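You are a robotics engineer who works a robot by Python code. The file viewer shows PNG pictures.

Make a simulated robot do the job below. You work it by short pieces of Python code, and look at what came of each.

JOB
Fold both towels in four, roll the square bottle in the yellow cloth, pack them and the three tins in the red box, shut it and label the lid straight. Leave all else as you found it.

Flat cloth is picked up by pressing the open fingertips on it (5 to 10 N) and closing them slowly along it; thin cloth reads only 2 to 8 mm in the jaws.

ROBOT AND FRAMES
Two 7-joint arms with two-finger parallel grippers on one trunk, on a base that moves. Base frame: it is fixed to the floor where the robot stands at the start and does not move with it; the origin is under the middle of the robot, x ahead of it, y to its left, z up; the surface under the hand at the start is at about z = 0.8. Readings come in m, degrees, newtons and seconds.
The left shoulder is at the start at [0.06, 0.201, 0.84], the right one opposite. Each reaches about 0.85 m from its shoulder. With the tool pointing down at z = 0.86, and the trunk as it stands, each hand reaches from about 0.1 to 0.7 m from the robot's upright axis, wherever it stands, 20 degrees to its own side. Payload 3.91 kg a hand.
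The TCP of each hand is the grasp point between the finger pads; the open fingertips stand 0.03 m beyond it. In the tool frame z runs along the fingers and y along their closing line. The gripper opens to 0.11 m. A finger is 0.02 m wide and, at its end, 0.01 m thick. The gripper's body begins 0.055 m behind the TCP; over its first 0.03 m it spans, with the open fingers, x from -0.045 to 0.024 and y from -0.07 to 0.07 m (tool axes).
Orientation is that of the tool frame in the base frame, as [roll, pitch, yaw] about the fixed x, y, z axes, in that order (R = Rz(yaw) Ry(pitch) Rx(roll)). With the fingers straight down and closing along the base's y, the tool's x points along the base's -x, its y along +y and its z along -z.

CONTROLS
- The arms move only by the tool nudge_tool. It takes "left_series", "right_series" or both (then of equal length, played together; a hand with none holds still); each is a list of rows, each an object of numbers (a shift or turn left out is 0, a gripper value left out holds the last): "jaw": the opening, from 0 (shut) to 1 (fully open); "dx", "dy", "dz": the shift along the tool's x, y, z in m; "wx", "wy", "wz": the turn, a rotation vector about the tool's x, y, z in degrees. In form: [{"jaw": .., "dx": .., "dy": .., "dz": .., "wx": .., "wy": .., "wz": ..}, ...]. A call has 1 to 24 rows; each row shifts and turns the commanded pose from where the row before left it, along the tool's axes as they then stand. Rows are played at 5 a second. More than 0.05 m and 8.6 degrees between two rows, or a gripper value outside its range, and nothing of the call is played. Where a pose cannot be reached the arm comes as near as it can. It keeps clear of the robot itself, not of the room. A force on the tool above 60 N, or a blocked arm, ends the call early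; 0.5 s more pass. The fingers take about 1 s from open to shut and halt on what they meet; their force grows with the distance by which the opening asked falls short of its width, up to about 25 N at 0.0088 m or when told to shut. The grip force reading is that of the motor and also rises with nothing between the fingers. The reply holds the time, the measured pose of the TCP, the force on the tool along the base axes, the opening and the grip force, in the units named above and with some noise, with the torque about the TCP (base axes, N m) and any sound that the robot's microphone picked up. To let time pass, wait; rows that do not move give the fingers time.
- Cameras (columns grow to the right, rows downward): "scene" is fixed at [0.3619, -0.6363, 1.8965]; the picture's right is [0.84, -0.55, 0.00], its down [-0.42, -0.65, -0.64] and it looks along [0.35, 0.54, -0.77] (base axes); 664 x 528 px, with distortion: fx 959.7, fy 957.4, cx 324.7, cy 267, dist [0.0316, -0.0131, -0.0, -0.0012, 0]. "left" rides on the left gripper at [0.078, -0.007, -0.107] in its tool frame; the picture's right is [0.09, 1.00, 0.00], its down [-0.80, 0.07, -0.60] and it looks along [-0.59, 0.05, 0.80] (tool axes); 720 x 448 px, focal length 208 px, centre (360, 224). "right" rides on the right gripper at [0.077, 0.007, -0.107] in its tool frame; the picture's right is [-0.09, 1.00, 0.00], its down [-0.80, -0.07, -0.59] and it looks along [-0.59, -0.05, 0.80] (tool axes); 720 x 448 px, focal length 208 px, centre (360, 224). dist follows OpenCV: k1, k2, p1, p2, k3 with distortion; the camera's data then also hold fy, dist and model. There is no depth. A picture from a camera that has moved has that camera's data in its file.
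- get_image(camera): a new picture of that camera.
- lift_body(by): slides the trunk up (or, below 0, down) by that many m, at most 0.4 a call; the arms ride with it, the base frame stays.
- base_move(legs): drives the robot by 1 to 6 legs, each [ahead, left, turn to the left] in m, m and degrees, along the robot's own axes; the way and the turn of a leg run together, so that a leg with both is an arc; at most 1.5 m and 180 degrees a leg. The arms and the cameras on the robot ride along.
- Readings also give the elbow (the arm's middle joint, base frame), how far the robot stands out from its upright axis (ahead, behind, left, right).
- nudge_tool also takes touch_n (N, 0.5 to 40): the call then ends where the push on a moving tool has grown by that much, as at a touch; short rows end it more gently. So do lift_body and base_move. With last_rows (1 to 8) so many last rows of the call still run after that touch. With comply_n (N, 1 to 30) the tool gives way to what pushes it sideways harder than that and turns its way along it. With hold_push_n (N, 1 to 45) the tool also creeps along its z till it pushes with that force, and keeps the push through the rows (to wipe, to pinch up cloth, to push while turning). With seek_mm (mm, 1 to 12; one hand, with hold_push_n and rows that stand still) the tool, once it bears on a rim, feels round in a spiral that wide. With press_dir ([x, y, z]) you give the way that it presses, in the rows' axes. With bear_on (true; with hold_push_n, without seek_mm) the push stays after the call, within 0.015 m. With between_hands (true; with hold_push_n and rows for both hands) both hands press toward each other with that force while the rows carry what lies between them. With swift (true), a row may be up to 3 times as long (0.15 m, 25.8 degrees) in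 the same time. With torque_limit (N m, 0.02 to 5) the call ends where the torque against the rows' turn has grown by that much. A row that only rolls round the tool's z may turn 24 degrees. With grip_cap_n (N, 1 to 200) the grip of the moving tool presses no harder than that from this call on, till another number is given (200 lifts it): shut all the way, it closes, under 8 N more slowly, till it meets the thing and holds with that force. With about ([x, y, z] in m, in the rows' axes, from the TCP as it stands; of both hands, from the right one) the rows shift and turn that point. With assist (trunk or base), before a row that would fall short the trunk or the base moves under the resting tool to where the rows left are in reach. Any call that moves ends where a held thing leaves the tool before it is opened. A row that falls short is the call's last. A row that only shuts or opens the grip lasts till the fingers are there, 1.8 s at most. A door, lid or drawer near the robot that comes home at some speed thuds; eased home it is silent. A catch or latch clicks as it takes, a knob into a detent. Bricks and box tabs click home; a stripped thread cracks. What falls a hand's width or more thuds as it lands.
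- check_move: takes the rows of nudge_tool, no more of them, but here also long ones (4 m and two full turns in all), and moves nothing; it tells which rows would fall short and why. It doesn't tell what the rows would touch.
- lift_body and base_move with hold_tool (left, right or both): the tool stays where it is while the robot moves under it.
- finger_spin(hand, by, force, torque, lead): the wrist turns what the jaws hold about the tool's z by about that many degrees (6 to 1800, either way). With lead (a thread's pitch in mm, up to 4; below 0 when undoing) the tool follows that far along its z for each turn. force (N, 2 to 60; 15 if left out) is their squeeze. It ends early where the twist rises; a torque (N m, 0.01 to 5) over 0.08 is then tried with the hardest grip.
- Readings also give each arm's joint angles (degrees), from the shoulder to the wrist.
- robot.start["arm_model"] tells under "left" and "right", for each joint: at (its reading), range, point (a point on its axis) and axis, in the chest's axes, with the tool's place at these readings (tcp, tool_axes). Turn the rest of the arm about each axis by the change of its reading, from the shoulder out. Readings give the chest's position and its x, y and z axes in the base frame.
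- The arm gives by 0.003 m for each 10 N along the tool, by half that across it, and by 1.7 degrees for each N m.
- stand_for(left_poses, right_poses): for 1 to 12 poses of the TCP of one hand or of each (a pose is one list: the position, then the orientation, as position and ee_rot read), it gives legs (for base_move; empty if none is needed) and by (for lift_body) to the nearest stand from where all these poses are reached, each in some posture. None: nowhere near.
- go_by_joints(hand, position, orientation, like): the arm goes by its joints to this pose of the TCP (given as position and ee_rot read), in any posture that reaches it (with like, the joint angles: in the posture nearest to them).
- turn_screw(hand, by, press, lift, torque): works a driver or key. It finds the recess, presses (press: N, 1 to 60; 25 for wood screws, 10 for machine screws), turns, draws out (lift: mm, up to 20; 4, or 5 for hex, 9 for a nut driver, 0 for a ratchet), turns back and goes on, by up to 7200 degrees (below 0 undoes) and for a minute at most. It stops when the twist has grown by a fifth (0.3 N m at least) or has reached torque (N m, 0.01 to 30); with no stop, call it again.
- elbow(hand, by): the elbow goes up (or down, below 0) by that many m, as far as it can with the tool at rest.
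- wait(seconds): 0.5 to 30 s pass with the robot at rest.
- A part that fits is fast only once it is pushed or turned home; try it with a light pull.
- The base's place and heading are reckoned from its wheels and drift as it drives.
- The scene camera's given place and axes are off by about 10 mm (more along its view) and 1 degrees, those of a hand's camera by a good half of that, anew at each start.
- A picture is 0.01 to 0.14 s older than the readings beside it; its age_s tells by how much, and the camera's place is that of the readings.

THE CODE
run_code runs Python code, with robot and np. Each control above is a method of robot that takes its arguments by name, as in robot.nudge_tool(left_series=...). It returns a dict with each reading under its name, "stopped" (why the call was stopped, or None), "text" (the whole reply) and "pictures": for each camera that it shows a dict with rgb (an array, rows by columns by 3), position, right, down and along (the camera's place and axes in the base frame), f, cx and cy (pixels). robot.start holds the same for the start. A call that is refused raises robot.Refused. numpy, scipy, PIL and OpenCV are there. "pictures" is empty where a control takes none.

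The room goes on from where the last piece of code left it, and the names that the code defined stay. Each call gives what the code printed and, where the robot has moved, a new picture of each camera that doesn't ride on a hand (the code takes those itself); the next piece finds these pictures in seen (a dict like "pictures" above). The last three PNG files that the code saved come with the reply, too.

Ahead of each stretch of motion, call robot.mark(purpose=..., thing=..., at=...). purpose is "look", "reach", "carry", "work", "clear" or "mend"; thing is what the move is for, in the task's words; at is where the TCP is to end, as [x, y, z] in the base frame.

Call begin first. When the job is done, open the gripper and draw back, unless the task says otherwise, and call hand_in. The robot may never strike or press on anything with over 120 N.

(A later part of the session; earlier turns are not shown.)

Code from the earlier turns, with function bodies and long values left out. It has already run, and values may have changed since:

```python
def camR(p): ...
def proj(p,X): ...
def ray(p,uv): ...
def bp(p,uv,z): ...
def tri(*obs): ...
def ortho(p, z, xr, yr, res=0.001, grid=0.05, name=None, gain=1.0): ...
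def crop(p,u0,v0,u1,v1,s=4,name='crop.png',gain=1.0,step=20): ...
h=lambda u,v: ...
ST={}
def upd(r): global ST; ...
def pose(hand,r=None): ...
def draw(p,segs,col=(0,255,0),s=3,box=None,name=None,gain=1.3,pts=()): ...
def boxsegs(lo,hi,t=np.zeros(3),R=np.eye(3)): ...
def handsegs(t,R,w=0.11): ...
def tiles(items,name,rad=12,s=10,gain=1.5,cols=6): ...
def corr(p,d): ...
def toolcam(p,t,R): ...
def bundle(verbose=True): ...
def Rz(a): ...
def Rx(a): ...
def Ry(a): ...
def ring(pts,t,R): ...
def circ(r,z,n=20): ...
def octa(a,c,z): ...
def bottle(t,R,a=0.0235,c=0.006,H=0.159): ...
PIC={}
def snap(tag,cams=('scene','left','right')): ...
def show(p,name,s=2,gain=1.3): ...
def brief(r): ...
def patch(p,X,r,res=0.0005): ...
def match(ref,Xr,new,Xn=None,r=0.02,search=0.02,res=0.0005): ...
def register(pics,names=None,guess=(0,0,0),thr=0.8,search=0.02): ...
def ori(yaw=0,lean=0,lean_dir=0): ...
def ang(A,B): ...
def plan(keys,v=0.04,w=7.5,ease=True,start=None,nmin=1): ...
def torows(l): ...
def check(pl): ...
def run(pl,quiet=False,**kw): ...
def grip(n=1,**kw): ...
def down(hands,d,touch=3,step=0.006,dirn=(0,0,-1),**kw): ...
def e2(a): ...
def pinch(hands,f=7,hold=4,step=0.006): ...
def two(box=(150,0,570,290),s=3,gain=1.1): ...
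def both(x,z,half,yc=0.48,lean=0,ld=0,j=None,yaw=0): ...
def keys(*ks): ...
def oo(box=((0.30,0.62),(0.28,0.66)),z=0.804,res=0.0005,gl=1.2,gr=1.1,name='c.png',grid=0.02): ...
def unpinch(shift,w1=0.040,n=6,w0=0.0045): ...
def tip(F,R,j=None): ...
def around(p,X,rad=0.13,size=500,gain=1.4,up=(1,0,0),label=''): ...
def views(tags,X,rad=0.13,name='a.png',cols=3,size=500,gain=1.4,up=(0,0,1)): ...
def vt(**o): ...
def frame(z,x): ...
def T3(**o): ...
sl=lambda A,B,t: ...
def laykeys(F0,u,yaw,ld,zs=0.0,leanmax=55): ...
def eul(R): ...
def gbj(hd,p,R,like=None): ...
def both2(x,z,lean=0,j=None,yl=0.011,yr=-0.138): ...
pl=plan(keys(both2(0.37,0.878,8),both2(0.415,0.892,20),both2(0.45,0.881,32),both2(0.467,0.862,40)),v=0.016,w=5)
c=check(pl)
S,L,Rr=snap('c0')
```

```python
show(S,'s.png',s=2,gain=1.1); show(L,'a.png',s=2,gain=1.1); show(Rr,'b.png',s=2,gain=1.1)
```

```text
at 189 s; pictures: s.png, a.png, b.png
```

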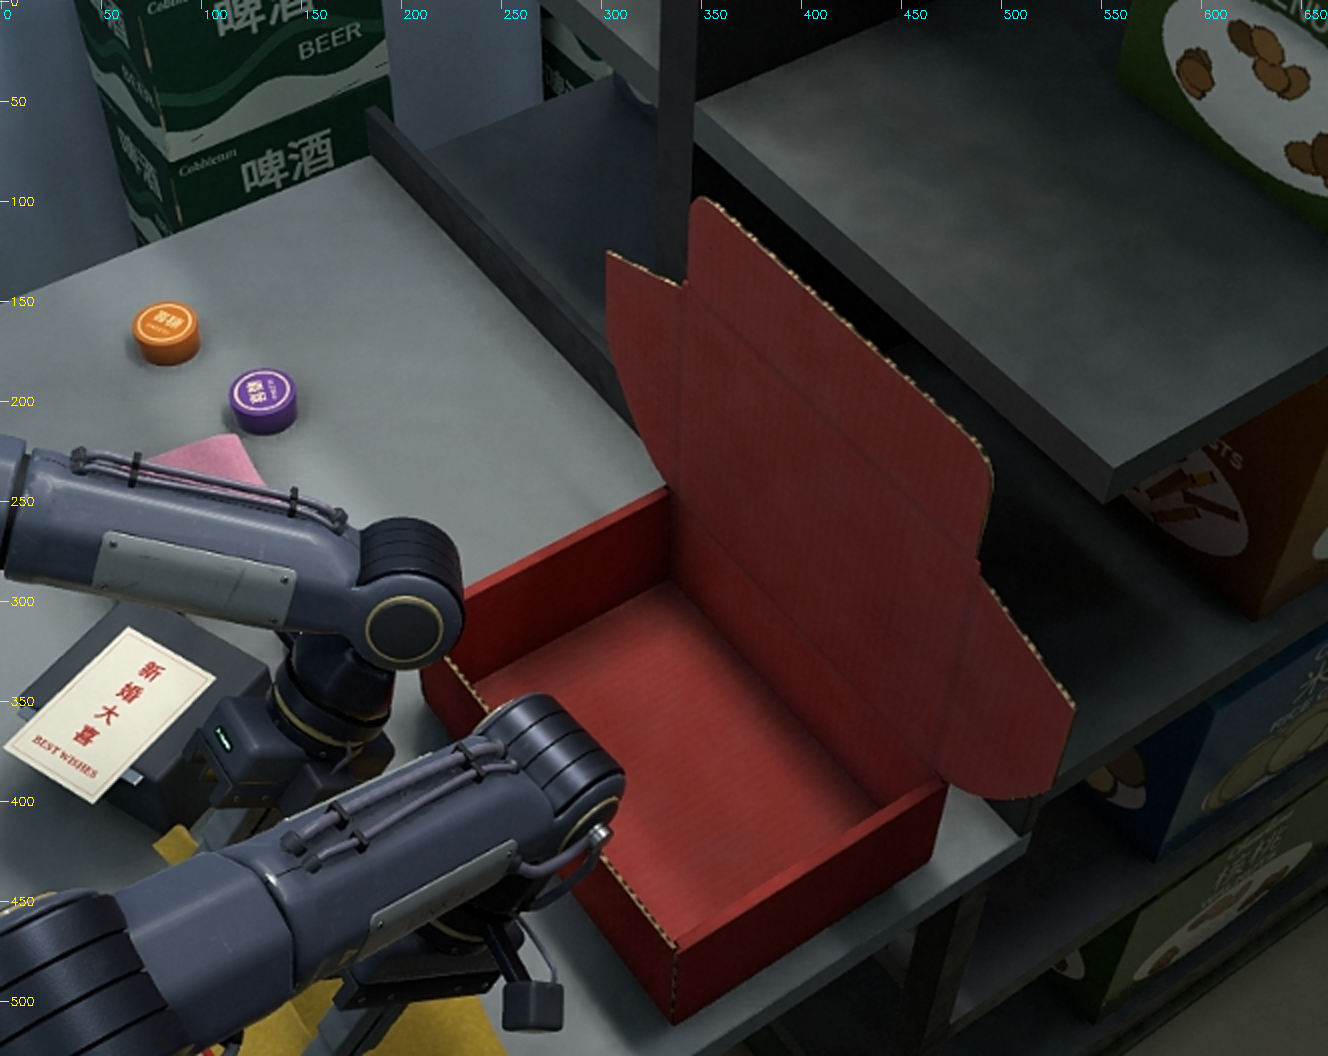

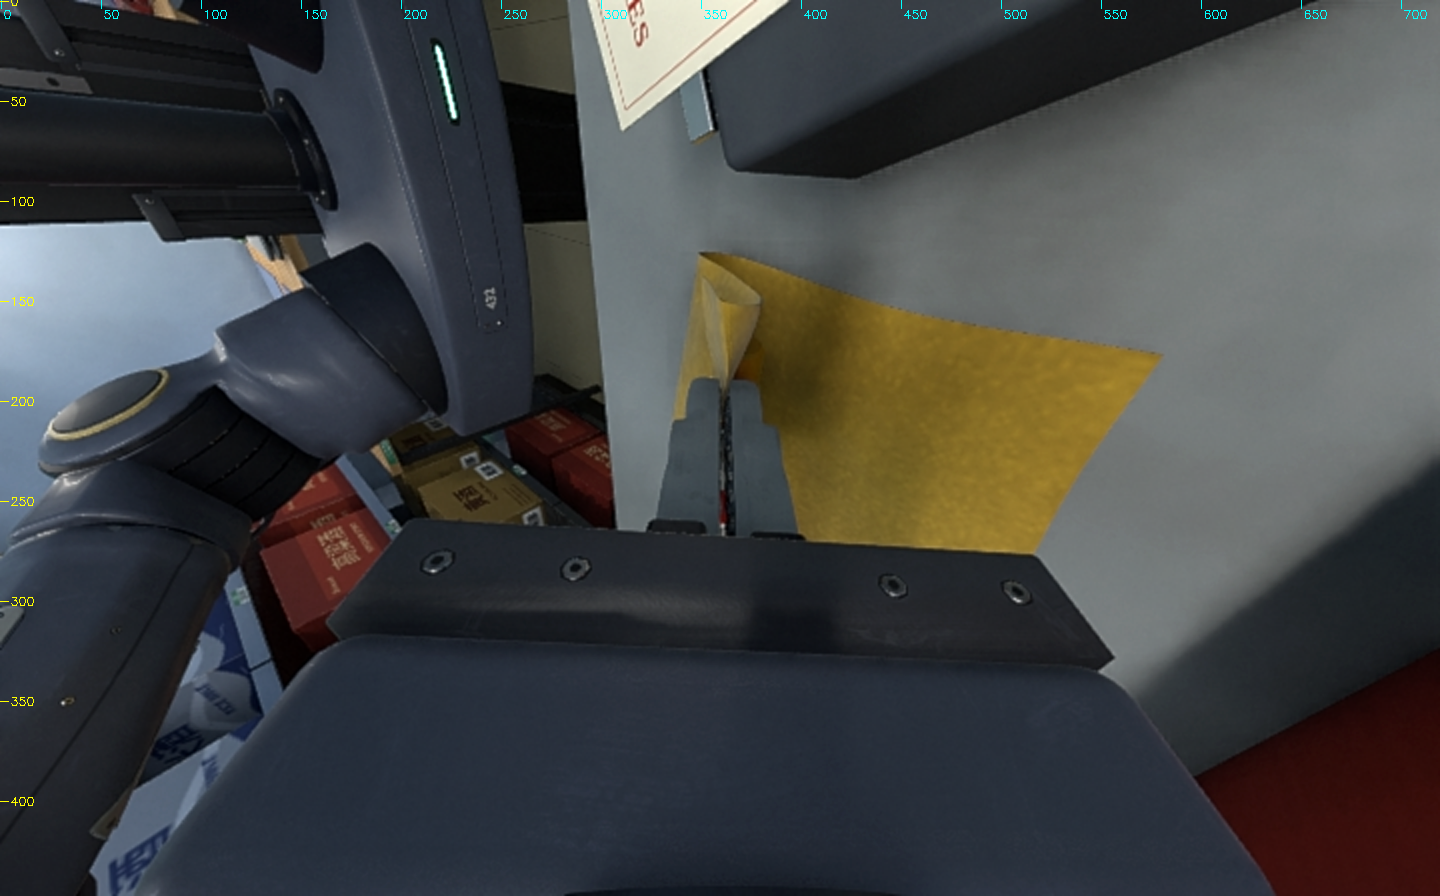

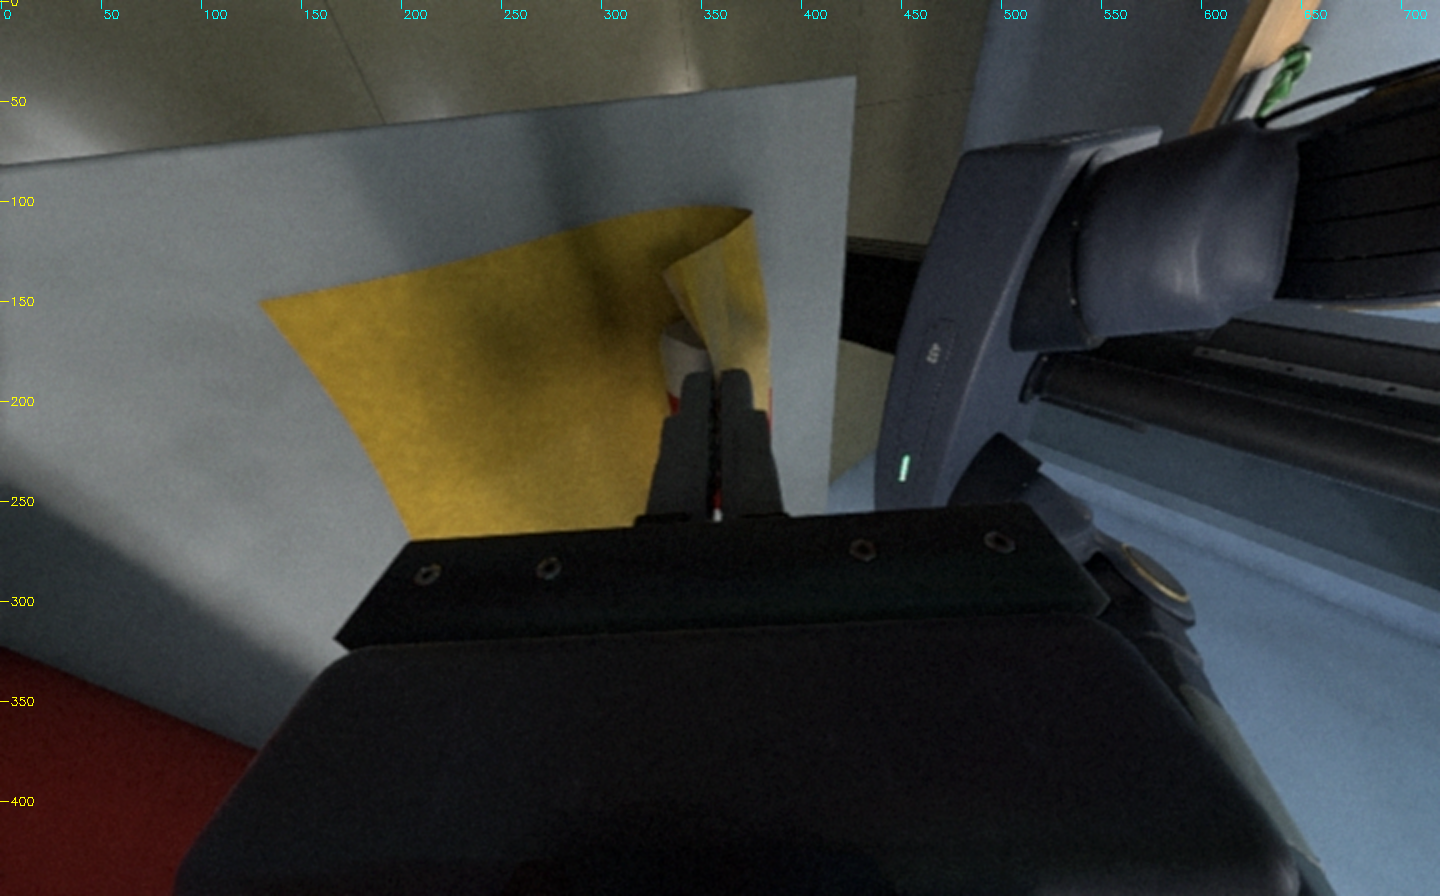

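```python
crop(L,300,110,440,290,s=6,name='a.png',gain=1.3); crop(Rr,290,90,430,280,s=6,name='b.png',gain=1.6)
im=crop(S,20,400,280,528,s=5,name='s.png',gain=1.4)
print(pose('left'),pose('right'))
brief(ST)
```

```text
(array([0.4845, 0.0107, 0.8851]), array([[-0.0105,  0.767 , -0.6416],
       [ 0.9998,  0.0203,  0.008 ],
       [ 0.0192, -0.6413, -0.767 ]])) (array([ 0.4878, -0.1388,  0.8849]), array([[ 0.007 , -0.766 , -0.6428],
       [-0.9999, -0.011 ,  0.0022],
       [-0.0087,  0.6428, -0.766 ]]))
t 188.5 stopped: None
  left [0.4845 0.0107 0.8851] [-140.1   -1.1   90.6] F [-0.1  0.7 -0.6] w 0.0022 g 3.2 q [-21  74   3  45  -2 105 -58]
  right [ 0.4878 -0.1388  0.8849] [140.    0.5 -89.6] F [-0.5  0.8  0.5] w 0.0022 g 6.4 q [ -1  60   5  61 -17 102 -76]
   left joints allow a turn about the tool's z of: [130.0, -250.0] | right joints allow a turn about the tool's z of: [290.0, -110.0] | trunk travel left (down, up): [-0.463, 0.127] | robot x, y, heading: [0.0024, 0.0432, -0.3] | chest position: [0.0012, 0.0422, 1.0193]
at 189 s; pictures: a.png, b.png, s.png
```

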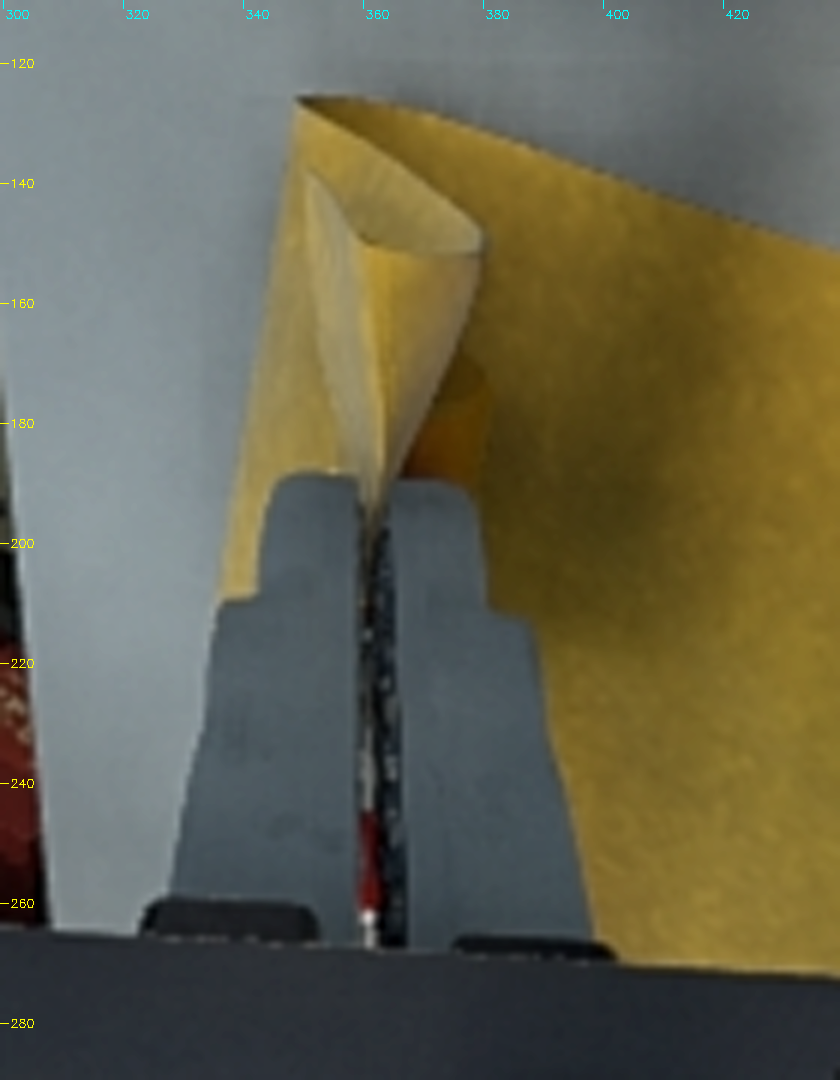

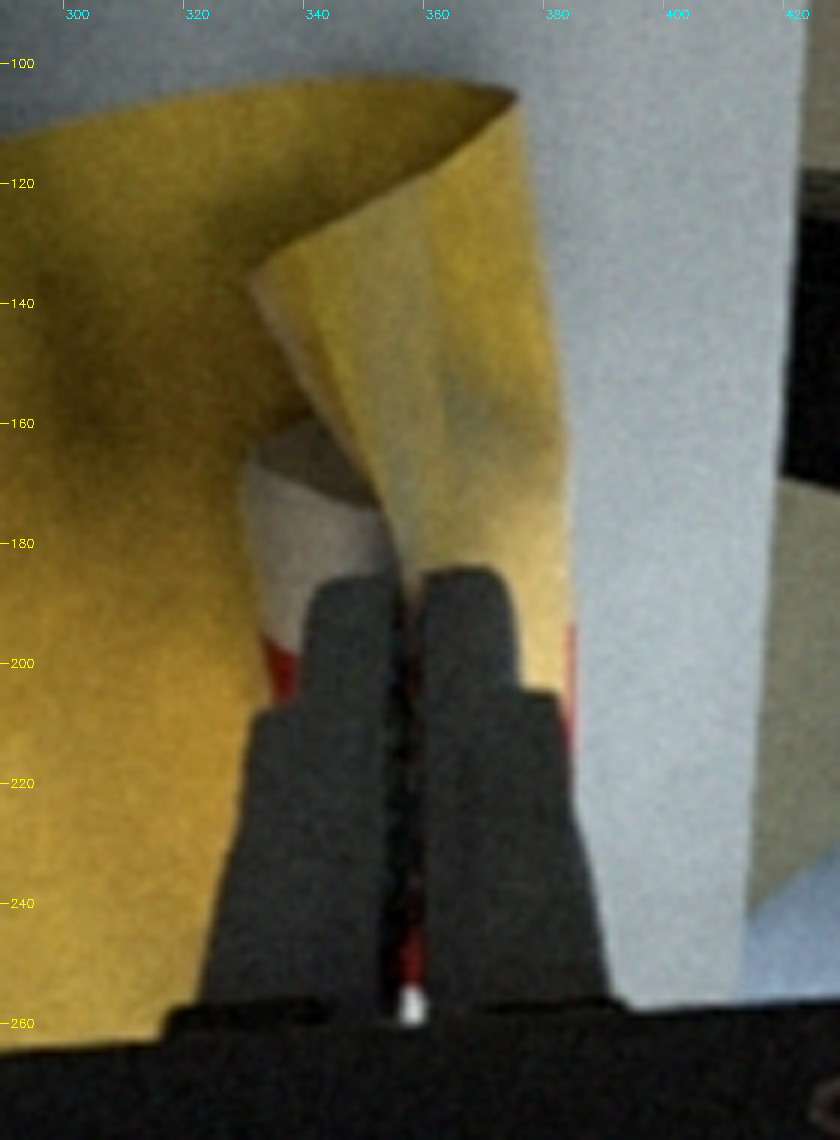

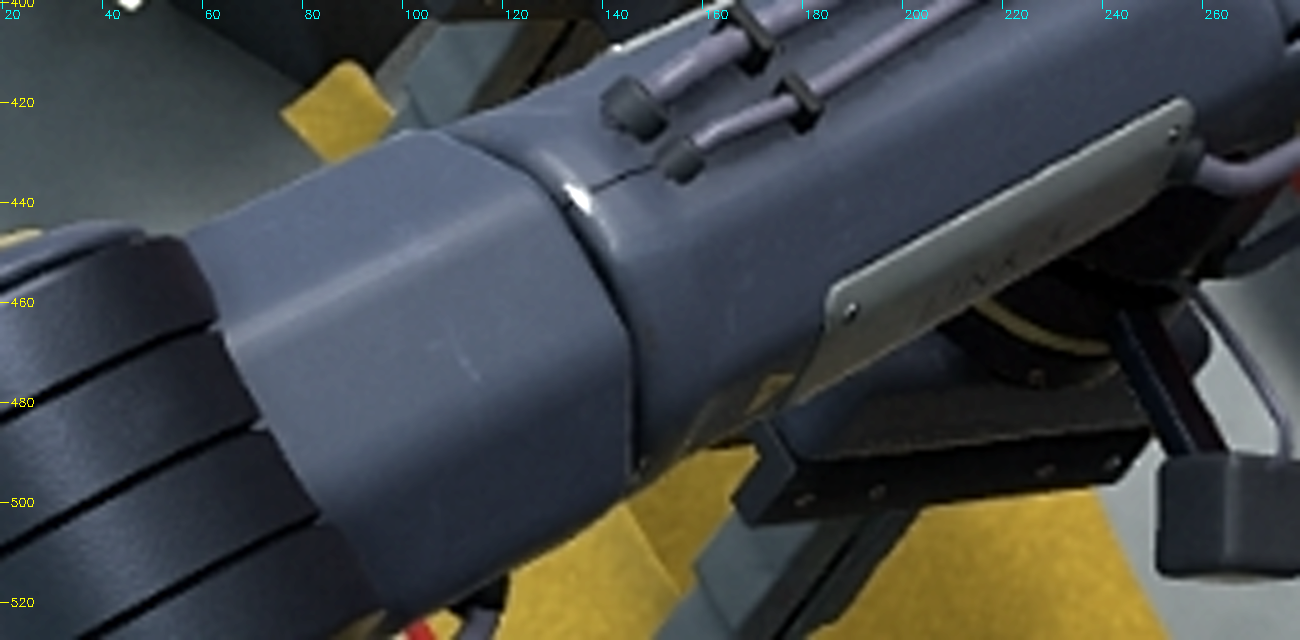

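```python
robot.mark(purpose='work',thing='yellow cloth',at=[0.49,-0.138,0.869])
pl=plan(keys(both2(0.4705,0.848,45,0)),v=0.008,w=3,ease=False)
for hd in pl:
    p,R,_=pl[hd][-1]
    pl[hd]+= [(p,R,0.12),(p+[0.001,0,0],R,0.24),(p+[0.003,0,0],R,0.3),(p+[0.006,0,0.0],R,0.3)]
r=run(pl)
S,L,Rr=snap('c1')
crop(L,260,90,480,290,s=5,name='a.png',gain=1.3); crop(Rr,250,80,470,280,s=5,name='b.png',gain=1.6)
```

```text
t 191.1 stopped: None
  left [0.4962 0.0111 0.8691] [-135.    -0.7   91.1] F [-0.1  1.   0. ] w 0.0332 g 0.1 q [-19  82   3  33  -1 113 -59]
  right [ 0.4996 -0.1378  0.8694] [135.1   0.8 -89.3] F [-0.2 -0.1  0.2] w 0.0331 g 0.1 q [  0  66   5  52 -17 109 -77]
   left joints allow a turn about the tool's z of: [120.0, -240.0] | right joints allow a turn about the tool's z of: [280.0, -100.0] | trunk travel left (down, up): [-0.463, 0.127] | robot x, y, heading: [0.0025, 0.0432, -0.3] | chest position: [0.0014, 0.0422, 1.0193]
  miss left [-0.   0.1 -0.1] 0.4
  miss right [0.4 0.2 0.2] 0.1
at 191 s; pictures: scene, a.png, b.png
```

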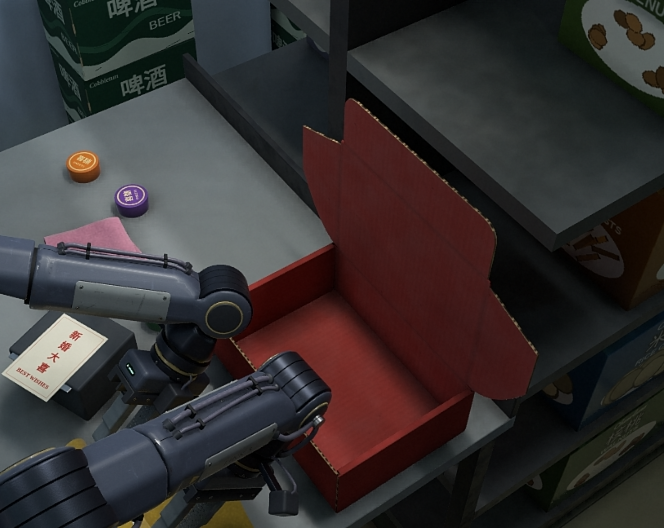

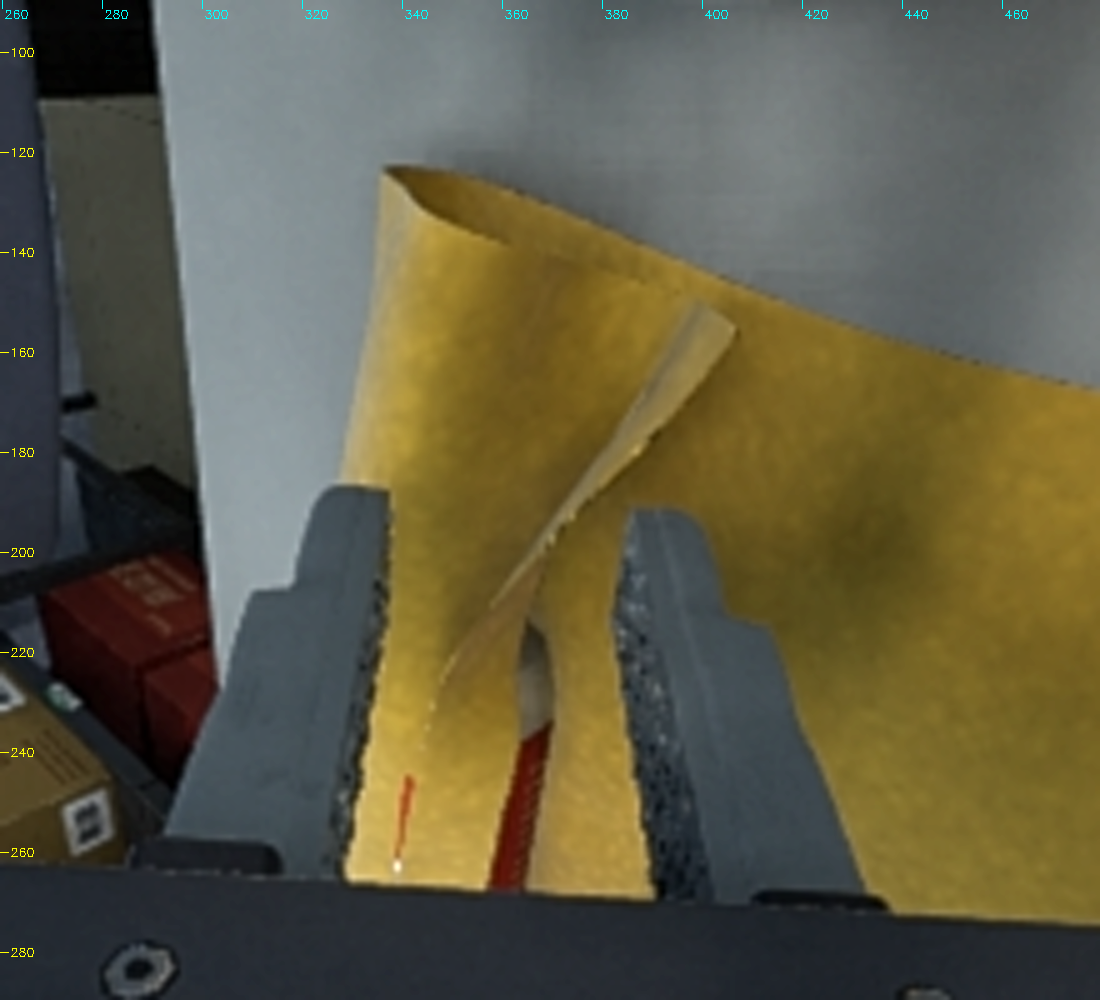

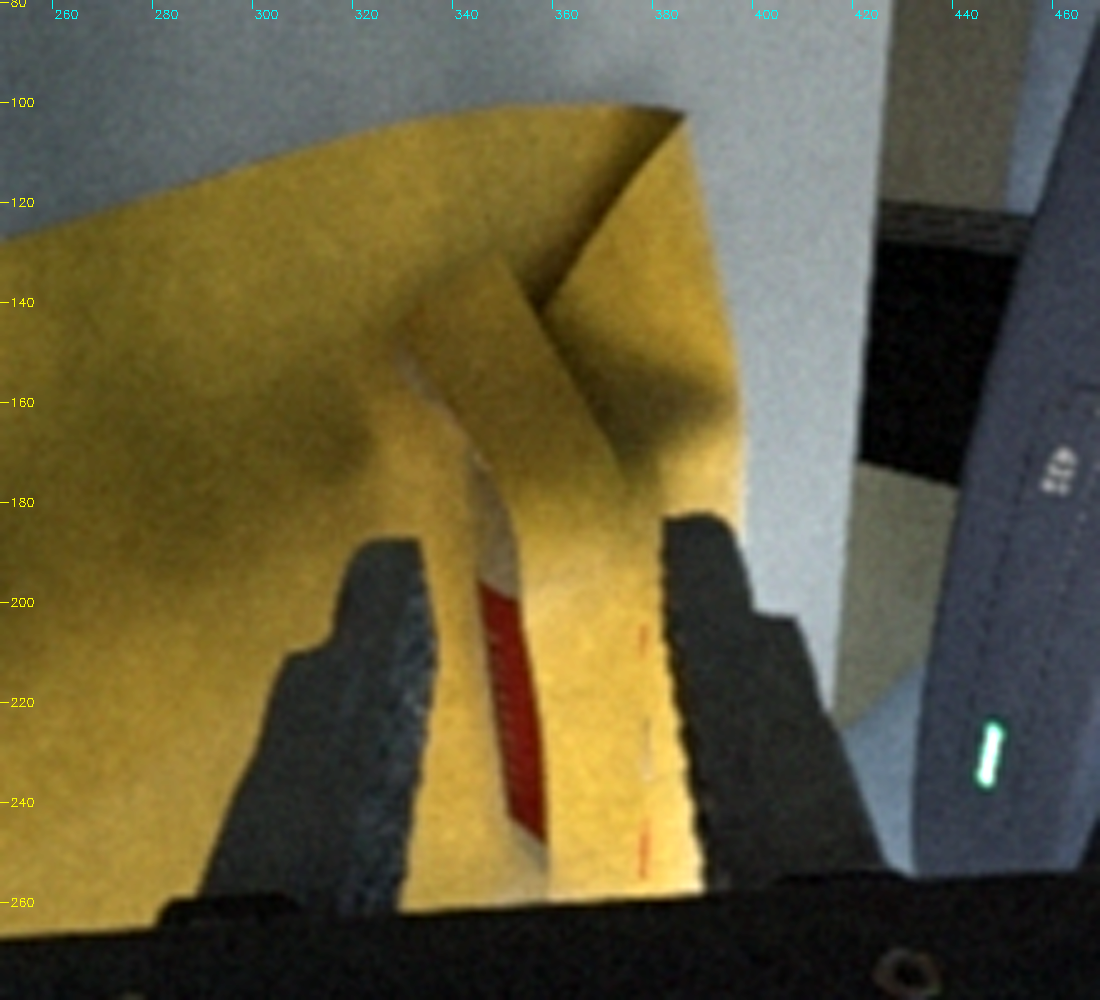

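```python
robot.mark(purpose='reach',thing='square bottle in the yellow cloth',at=[0.445,-0.088,0.905])
kl=[tip((0.485,0.016,0.872),ori(-89,36,180),0.4),tip((0.495,0.04,0.915),ori(-89,15,180),0.6),tip((0.505,0.075,0.945),ori(-89,0,180),0.78)]
kr=[tip((0.482,-0.134,0.870),ori(91,36,180),0.4),tip((0.462,-0.11,0.885),ori(91,15,180),0.58),tip((0.4445,-0.088,0.875),ori(91,0,180),0.69)]
pl=plan({'left':kl,'right':kr},v=0.03,w=7)
check(pl); r=run(pl)
S,L,Rr=snap('c2')
crop(L,230,110,490,300,s=4,name='a.png',gain=1.2); crop(Rr,220,60,500,280,s=4,name='b.png',gain=1.4)
```

```text
8 rows; check: every row is in reach
t 193.4 stopped: None
  left [0.5052 0.0757 0.9749] [-180.     0.    90.8] F [-0.1  0.6  0.1] w 0.0863 g 0.1 q [-28  41  -5  79 -16  69 -57]
  right [ 0.4435 -0.0879  0.9051] [-179.9    0.1  -89. ] F [-0.2 -0.1  0.6] w 0.077 g 0.0 q [-10  32   6 104 -28  53 -57]
   left joints allow a turn about the tool's z of: [130.0, -280.0] | right joints allow a turn about the tool's z of: [300.0, -130.0] | trunk travel left (down, up): [-0.463, 0.127] | robot x, y, heading: [0.0025, 0.0432, -0.3] | chest position: [0.0007, 0.0425, 1.0186]
  miss left [ 0.2  0.7 -0.1] 0.2
  miss right [-1.   0.1  0.1] 0.1
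at 193 s; pictures: scene, a.png, b.png
```

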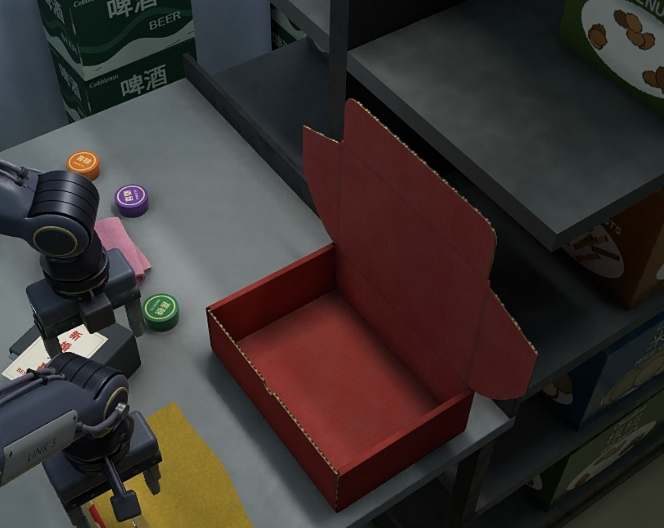

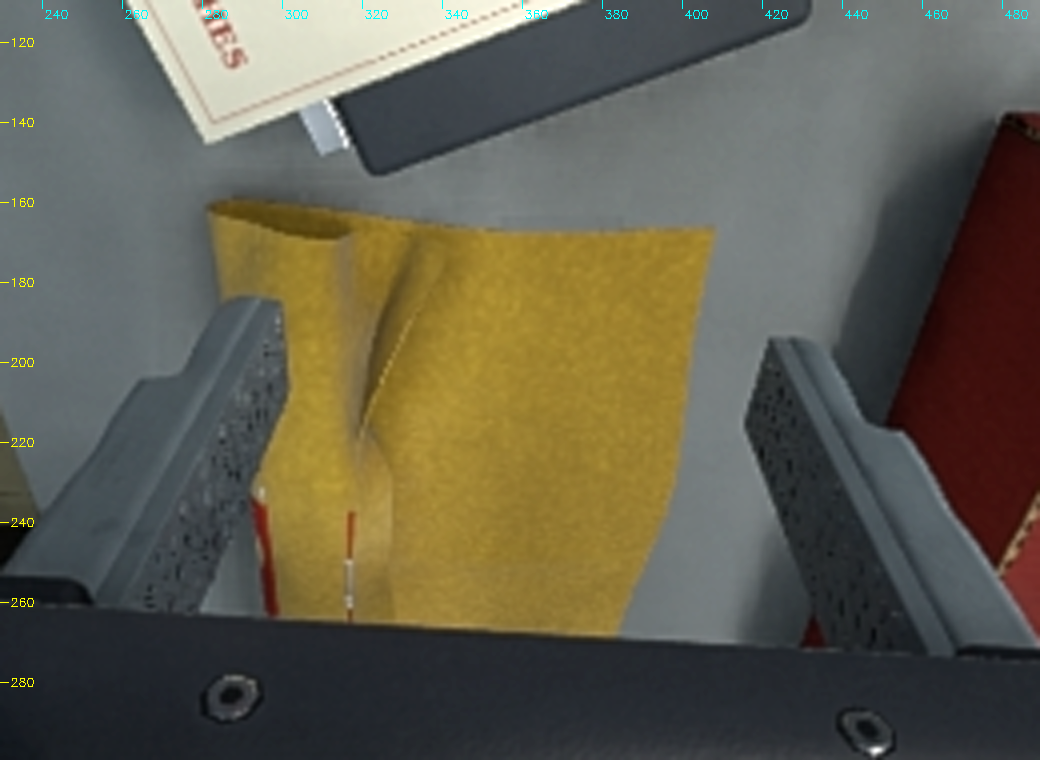

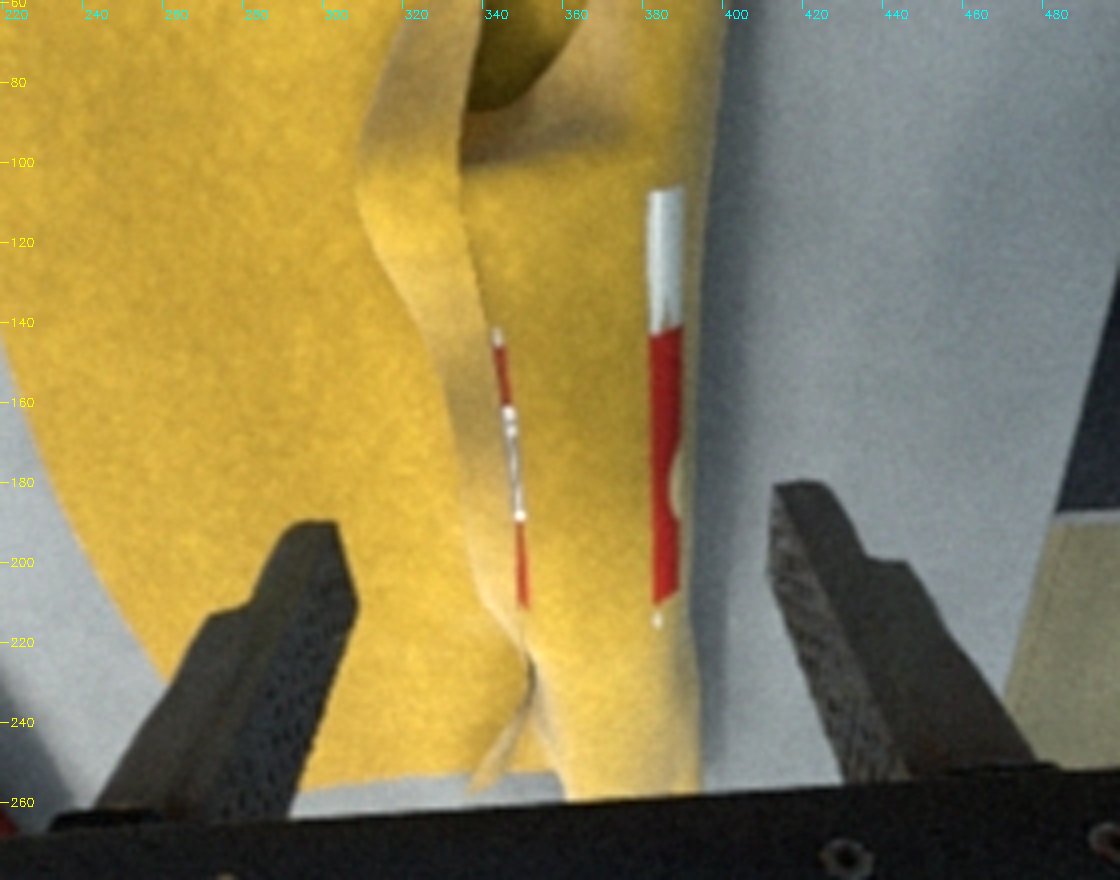

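```python
oo(box=((0.38,0.62),(-0.21,0.08)),z=0.845,res=0.0004,gl=1.2,gr=1.2,name='a.png',grid=0.02)
for uv in [(382,107),(390,106),(382,143),(383,210),(389,208),(343.5,143),(350.5,211)]:
    print(uv,bp(Rr,np.array(uv,float),0.845),bp(Rr,np.array(uv,float),0.839))
for uv in [(317.5,237),(317,265),(294,235),(296,263)]:
    print('L',uv,bp(L,np.array(uv,float),0.845))
crop(Rr,240,0,460,280,s=4,name='b.png',gain=1.3)
crop(S,40,440,260,528,s=6,name='s.png',gain=1.4)
```

```text
(382, 107) [ 0.4233 -0.1393  0.845 ] [ 0.4228 -0.1384  0.839 ]
(390, 106) [ 0.4178 -0.1395  0.845 ] [ 0.4171 -0.1386  0.839 ]
(382, 143) [ 0.4235 -0.115   0.845 ] [ 0.4231 -0.1132  0.839 ]
(383, 210) [ 0.4232 -0.0534  0.845 ] [ 0.4227 -0.0494  0.839 ]
(389, 208) [ 0.4176 -0.0552  0.845 ] [ 0.4169 -0.0513  0.839 ]
(343.5, 143) [ 0.453  -0.1171  0.845 ] [ 0.4535 -0.1155  0.839 ]
(350.5, 211) [ 0.454  -0.0545  0.845 ] [ 0.4546 -0.0505  0.839 ]
L (317.5, 237) [ 0.4553 -0.0484  0.845 ]
L (317, 265) [ 0.4531 -0.108   0.845 ]
L (294, 235) [ 0.4217 -0.0479  0.845 ]
L (296, 263) [ 0.4197 -0.1066  0.845 ]
at 193 s; pictures: a.png, b.png, s.png
```

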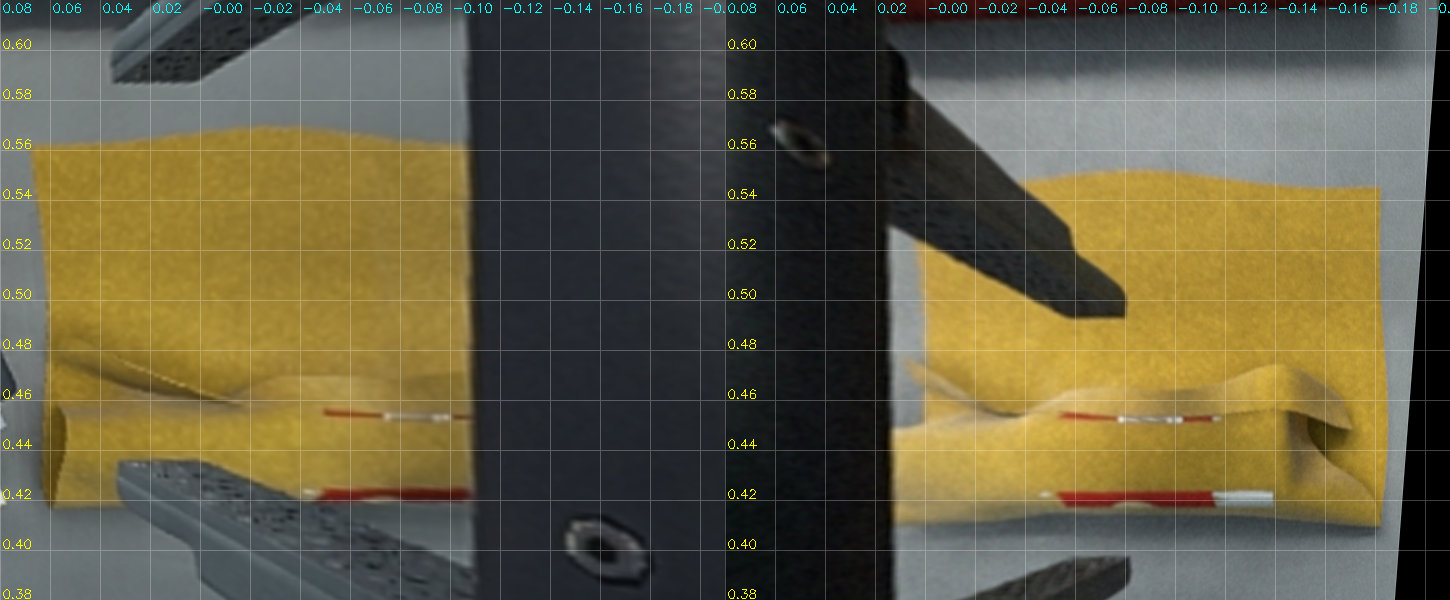

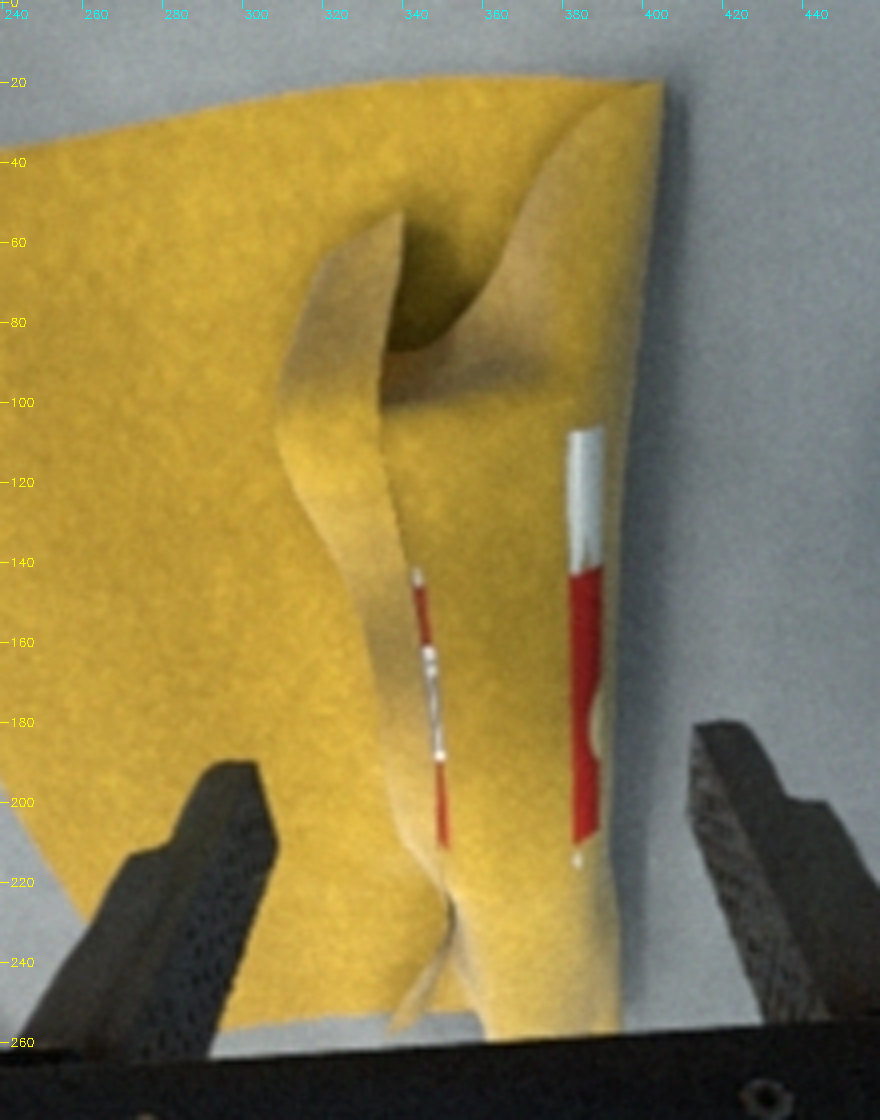

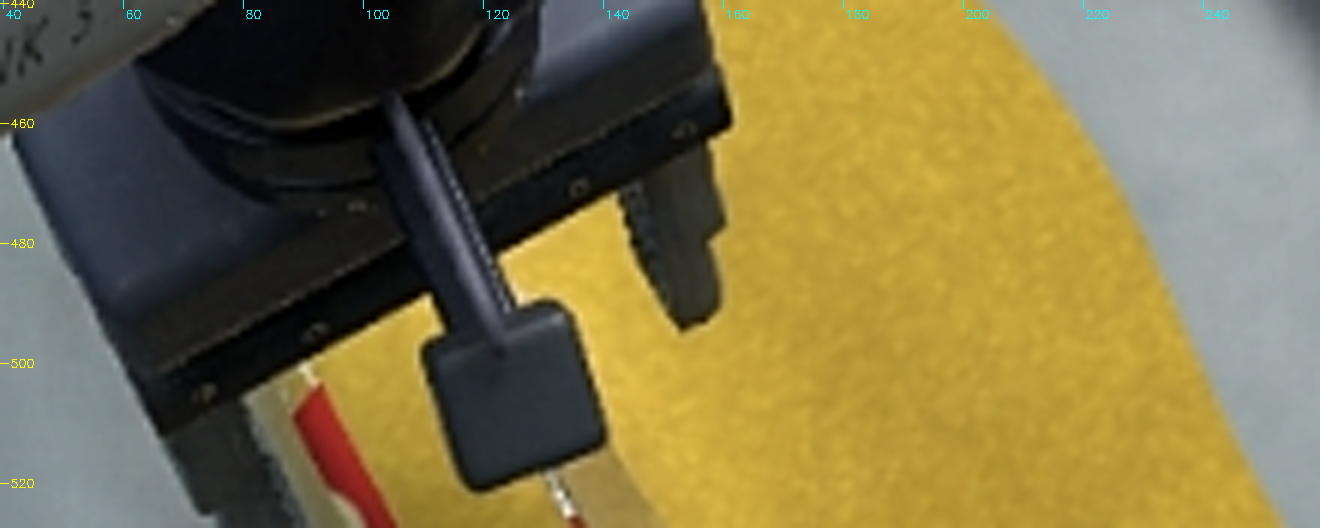

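```python
def arcpts(x0,ths,h0=0.028,dh=0.004,a=0.0235,c=0.0165,z0=0.801):
    P=[]
    rc=lambda t:np.array([[np.cos(np.radians(t)),np.sin(np.radians(t))],[-np.sin(np.radians(t)),np.cos(np.radians(t))]])
    p1=np.array([x0+c,z0]); p2=p1+[0.0085,0]
    for t in ths:
        h=h0+dh*min(1,t/30); q=np.array([-(a+c),h])
        P.append(p1+rc(t)@q if t<=45 else p2+rc(t-45)@(p1+rc(45)@q-p2))
    return P
def tumblekeys(x0,y,R,w=0.077,ths=(0,8,16,25,35,45,54,62)):
    P=arcpts(x0,ths); j=w/0.11-0.01
    return [tip((p[0]+w/2,y,p[1]),R,j) for p in P]
Rt=ori(90,0,0)
print(np.round(arcpts(0.4385,(0,8,16,25,35,45,54,62)),4))
robot.mark(purpose='work',thing='square bottle in the yellow cloth',at=[0.503,-0.085,0.883])
ks=tumblekeys(0.4385,-0.085,Rt)
pl=plan({'right':[tip((0.445,-0.086,0.842),Rt,0.69),tip((0.448,-0.085,0.829),Rt,0.69)]},v=0.018,ease=False)
pl['right']+=ks+[ks[-1]]
r=run(pl)
S,L,Rr=snap('c3')
crop(L,230,110,490,300,s=4,name='a.png',gain=1.2); crop(Rr,220,0,500,280,s=4,name='b.png',gain=1.3)
```

```text
[[0.415  0.829 ]
 [0.4194 0.8354]
 [0.4249 0.841 ]
 [0.432  0.8463]
 [0.4406 0.8502]
 [0.4493 0.8519]
 [0.4575 0.8535]
 [0.4648 0.8538]]
t 196.1 stopped: None
  left [0.5051 0.0756 0.9749] [-180.     0.    90.8] F [-0.1  0.6  0.2] w 0.0863 g 0.0 q [-28  41  -5  79 -16  69 -57]
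  right [ 0.5041 -0.085   0.8836] [179.7  -0.2 -89.8] F [-0.3  0.1  0.5] w 0.077 g 0.2 q [ -9  42   5  91 -28  56 -60]
   right joints allow a turn about the tool's z of: [290.0, -130.0] | trunk travel left (down, up): [-0.463, 0.127] | robot x, y, heading: [0.0025, 0.0432, -0.3] | chest position: [0.0009, 0.0425, 1.0186]
  miss right [ 0.8  0.  -0.2] 0.4
at 196 s; pictures: scene, a.png, b.png
```

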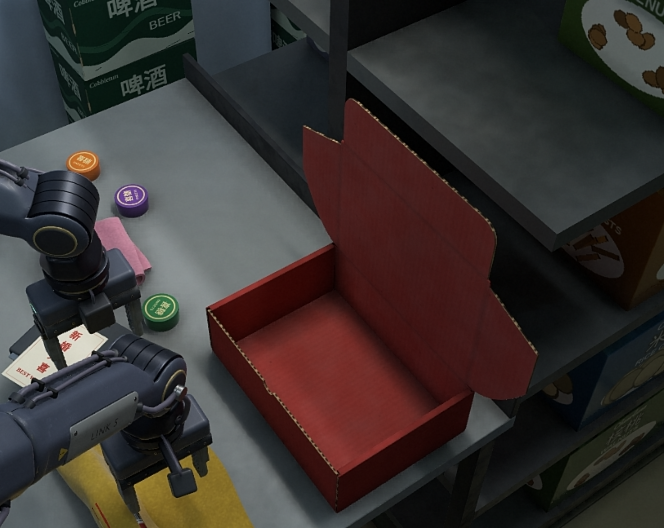

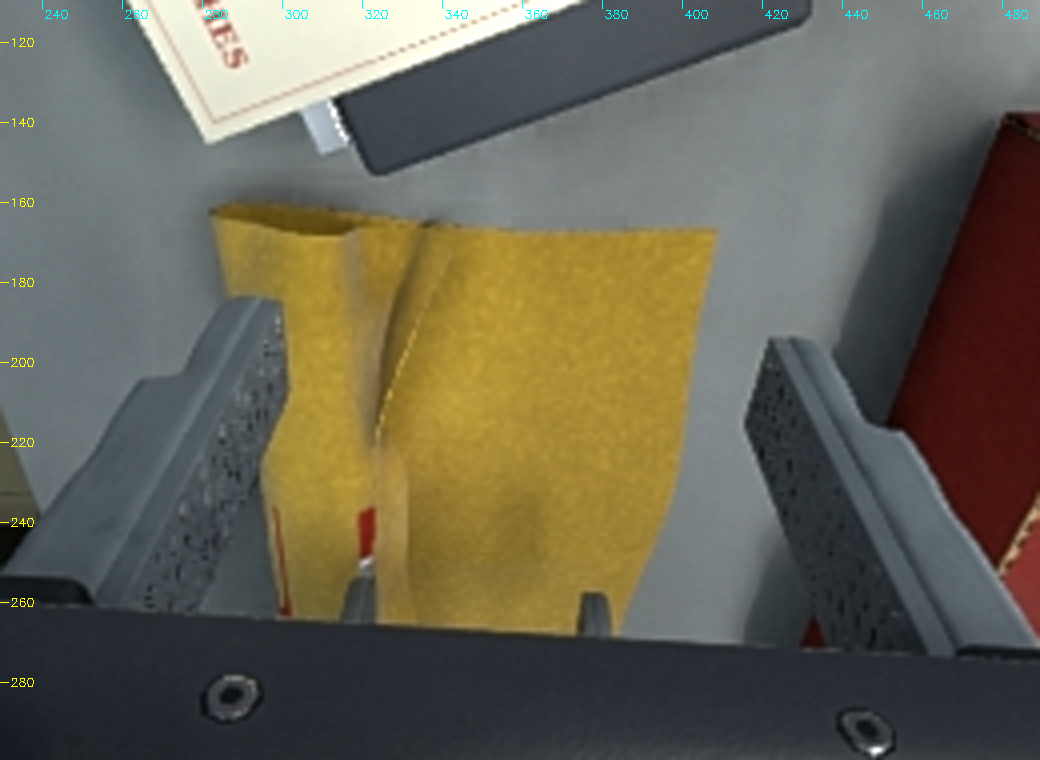

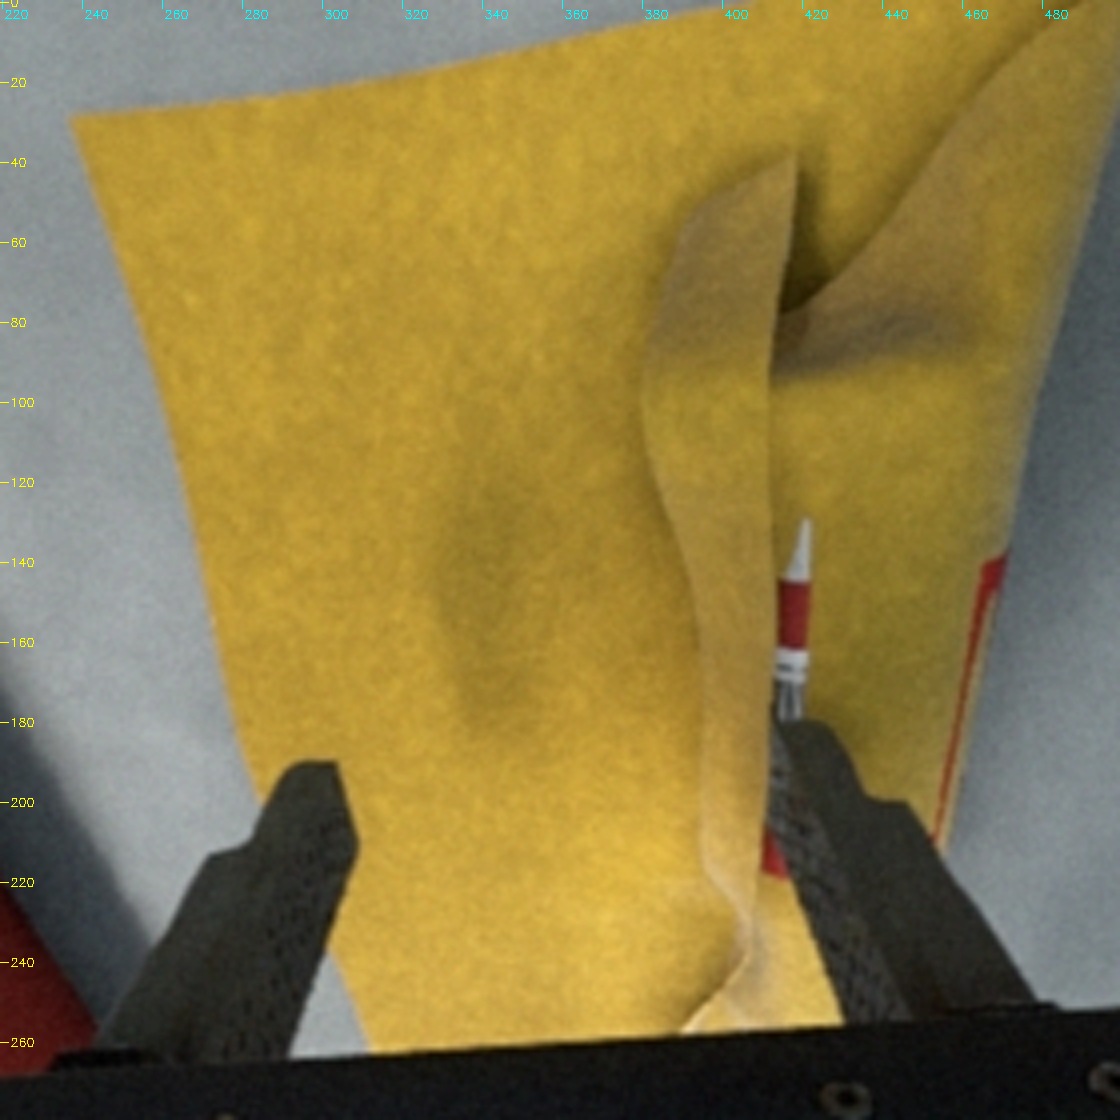

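```python
for uv in [(422,145),(414,145),(417,218),(465,141),(452,209),(421,130)]:
    print(uv,bp(Rr,np.array(uv,float),0.846),bp(Rr,np.array(uv,float),0.840))
for uv in [(319,237),(323,237),(298,237),(300,262)]:
    print('L',uv,bp(L,np.array(uv,float),0.846))
def rcw(t): t=np.radians(t); return np.array([[np.cos(t),np.sin(t)],[-np.sin(t),np.cos(t)]])
def hc(t): t=np.radians(t); return max(0.0165*np.sin(t)+0.0225*np.cos(t),0.0225*np.sin(t)+0.0165*np.cos(t))
def rollkeys(x0,y,h=0.028,th=50,back=0.010,j=0.041/0.11,n=7,lift=0.0015):
    out=[]
    for t in np.linspace(0,th,n+1)[1:]:
        C=np.array([x0-back*t/th,0.801+hc(t)+lift*min(1,t/15)]); F=C+rcw(t)@np.array([0,h-0.0225])
        out.append(tip((F[0],y,F[1]),ori(90,t,180),j))
    return out
x0=0.443
p0=tip((x0,-0.085,0.829),Rt,0.66)
pl=plan({'right':[tip((0.475,-0.085,0.864),Rt,0.69),tip((0.446,-0.085,0.856),Rt,0.68),p0]},v=0.022)
pl['right']+=rollkeys(x0,-0.085)
check(pl)
```

```text
(422, 145) [ 0.4586 -0.1149  0.846 ] [ 0.457  -0.1131  0.84  ]
(414, 145) [ 0.464  -0.1154  0.846 ] [ 0.4626 -0.1135  0.84  ]
(417, 218) [ 0.4573 -0.055   0.846 ] [ 0.4557 -0.0505  0.84  ]
(465, 141) [ 0.4306 -0.115   0.846 ] [ 0.4278 -0.1132  0.84  ]
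(452, 209) [ 0.4296 -0.0615  0.846 ] [ 0.4268 -0.0573  0.84  ]
(421, 130) [ 0.4601 -0.1244  0.846 ] [ 0.4586 -0.123   0.84  ]
L (319, 237) [ 0.4574 -0.0475  0.846 ]
L (323, 237) [ 0.4631 -0.0469  0.846 ]
L (298, 237) [ 0.4271 -0.0505  0.846 ]
L (300, 262) [ 0.4262 -0.1027  0.846 ]
13 rows; check: every row is in reach
at 196 s; pictures: scene
```

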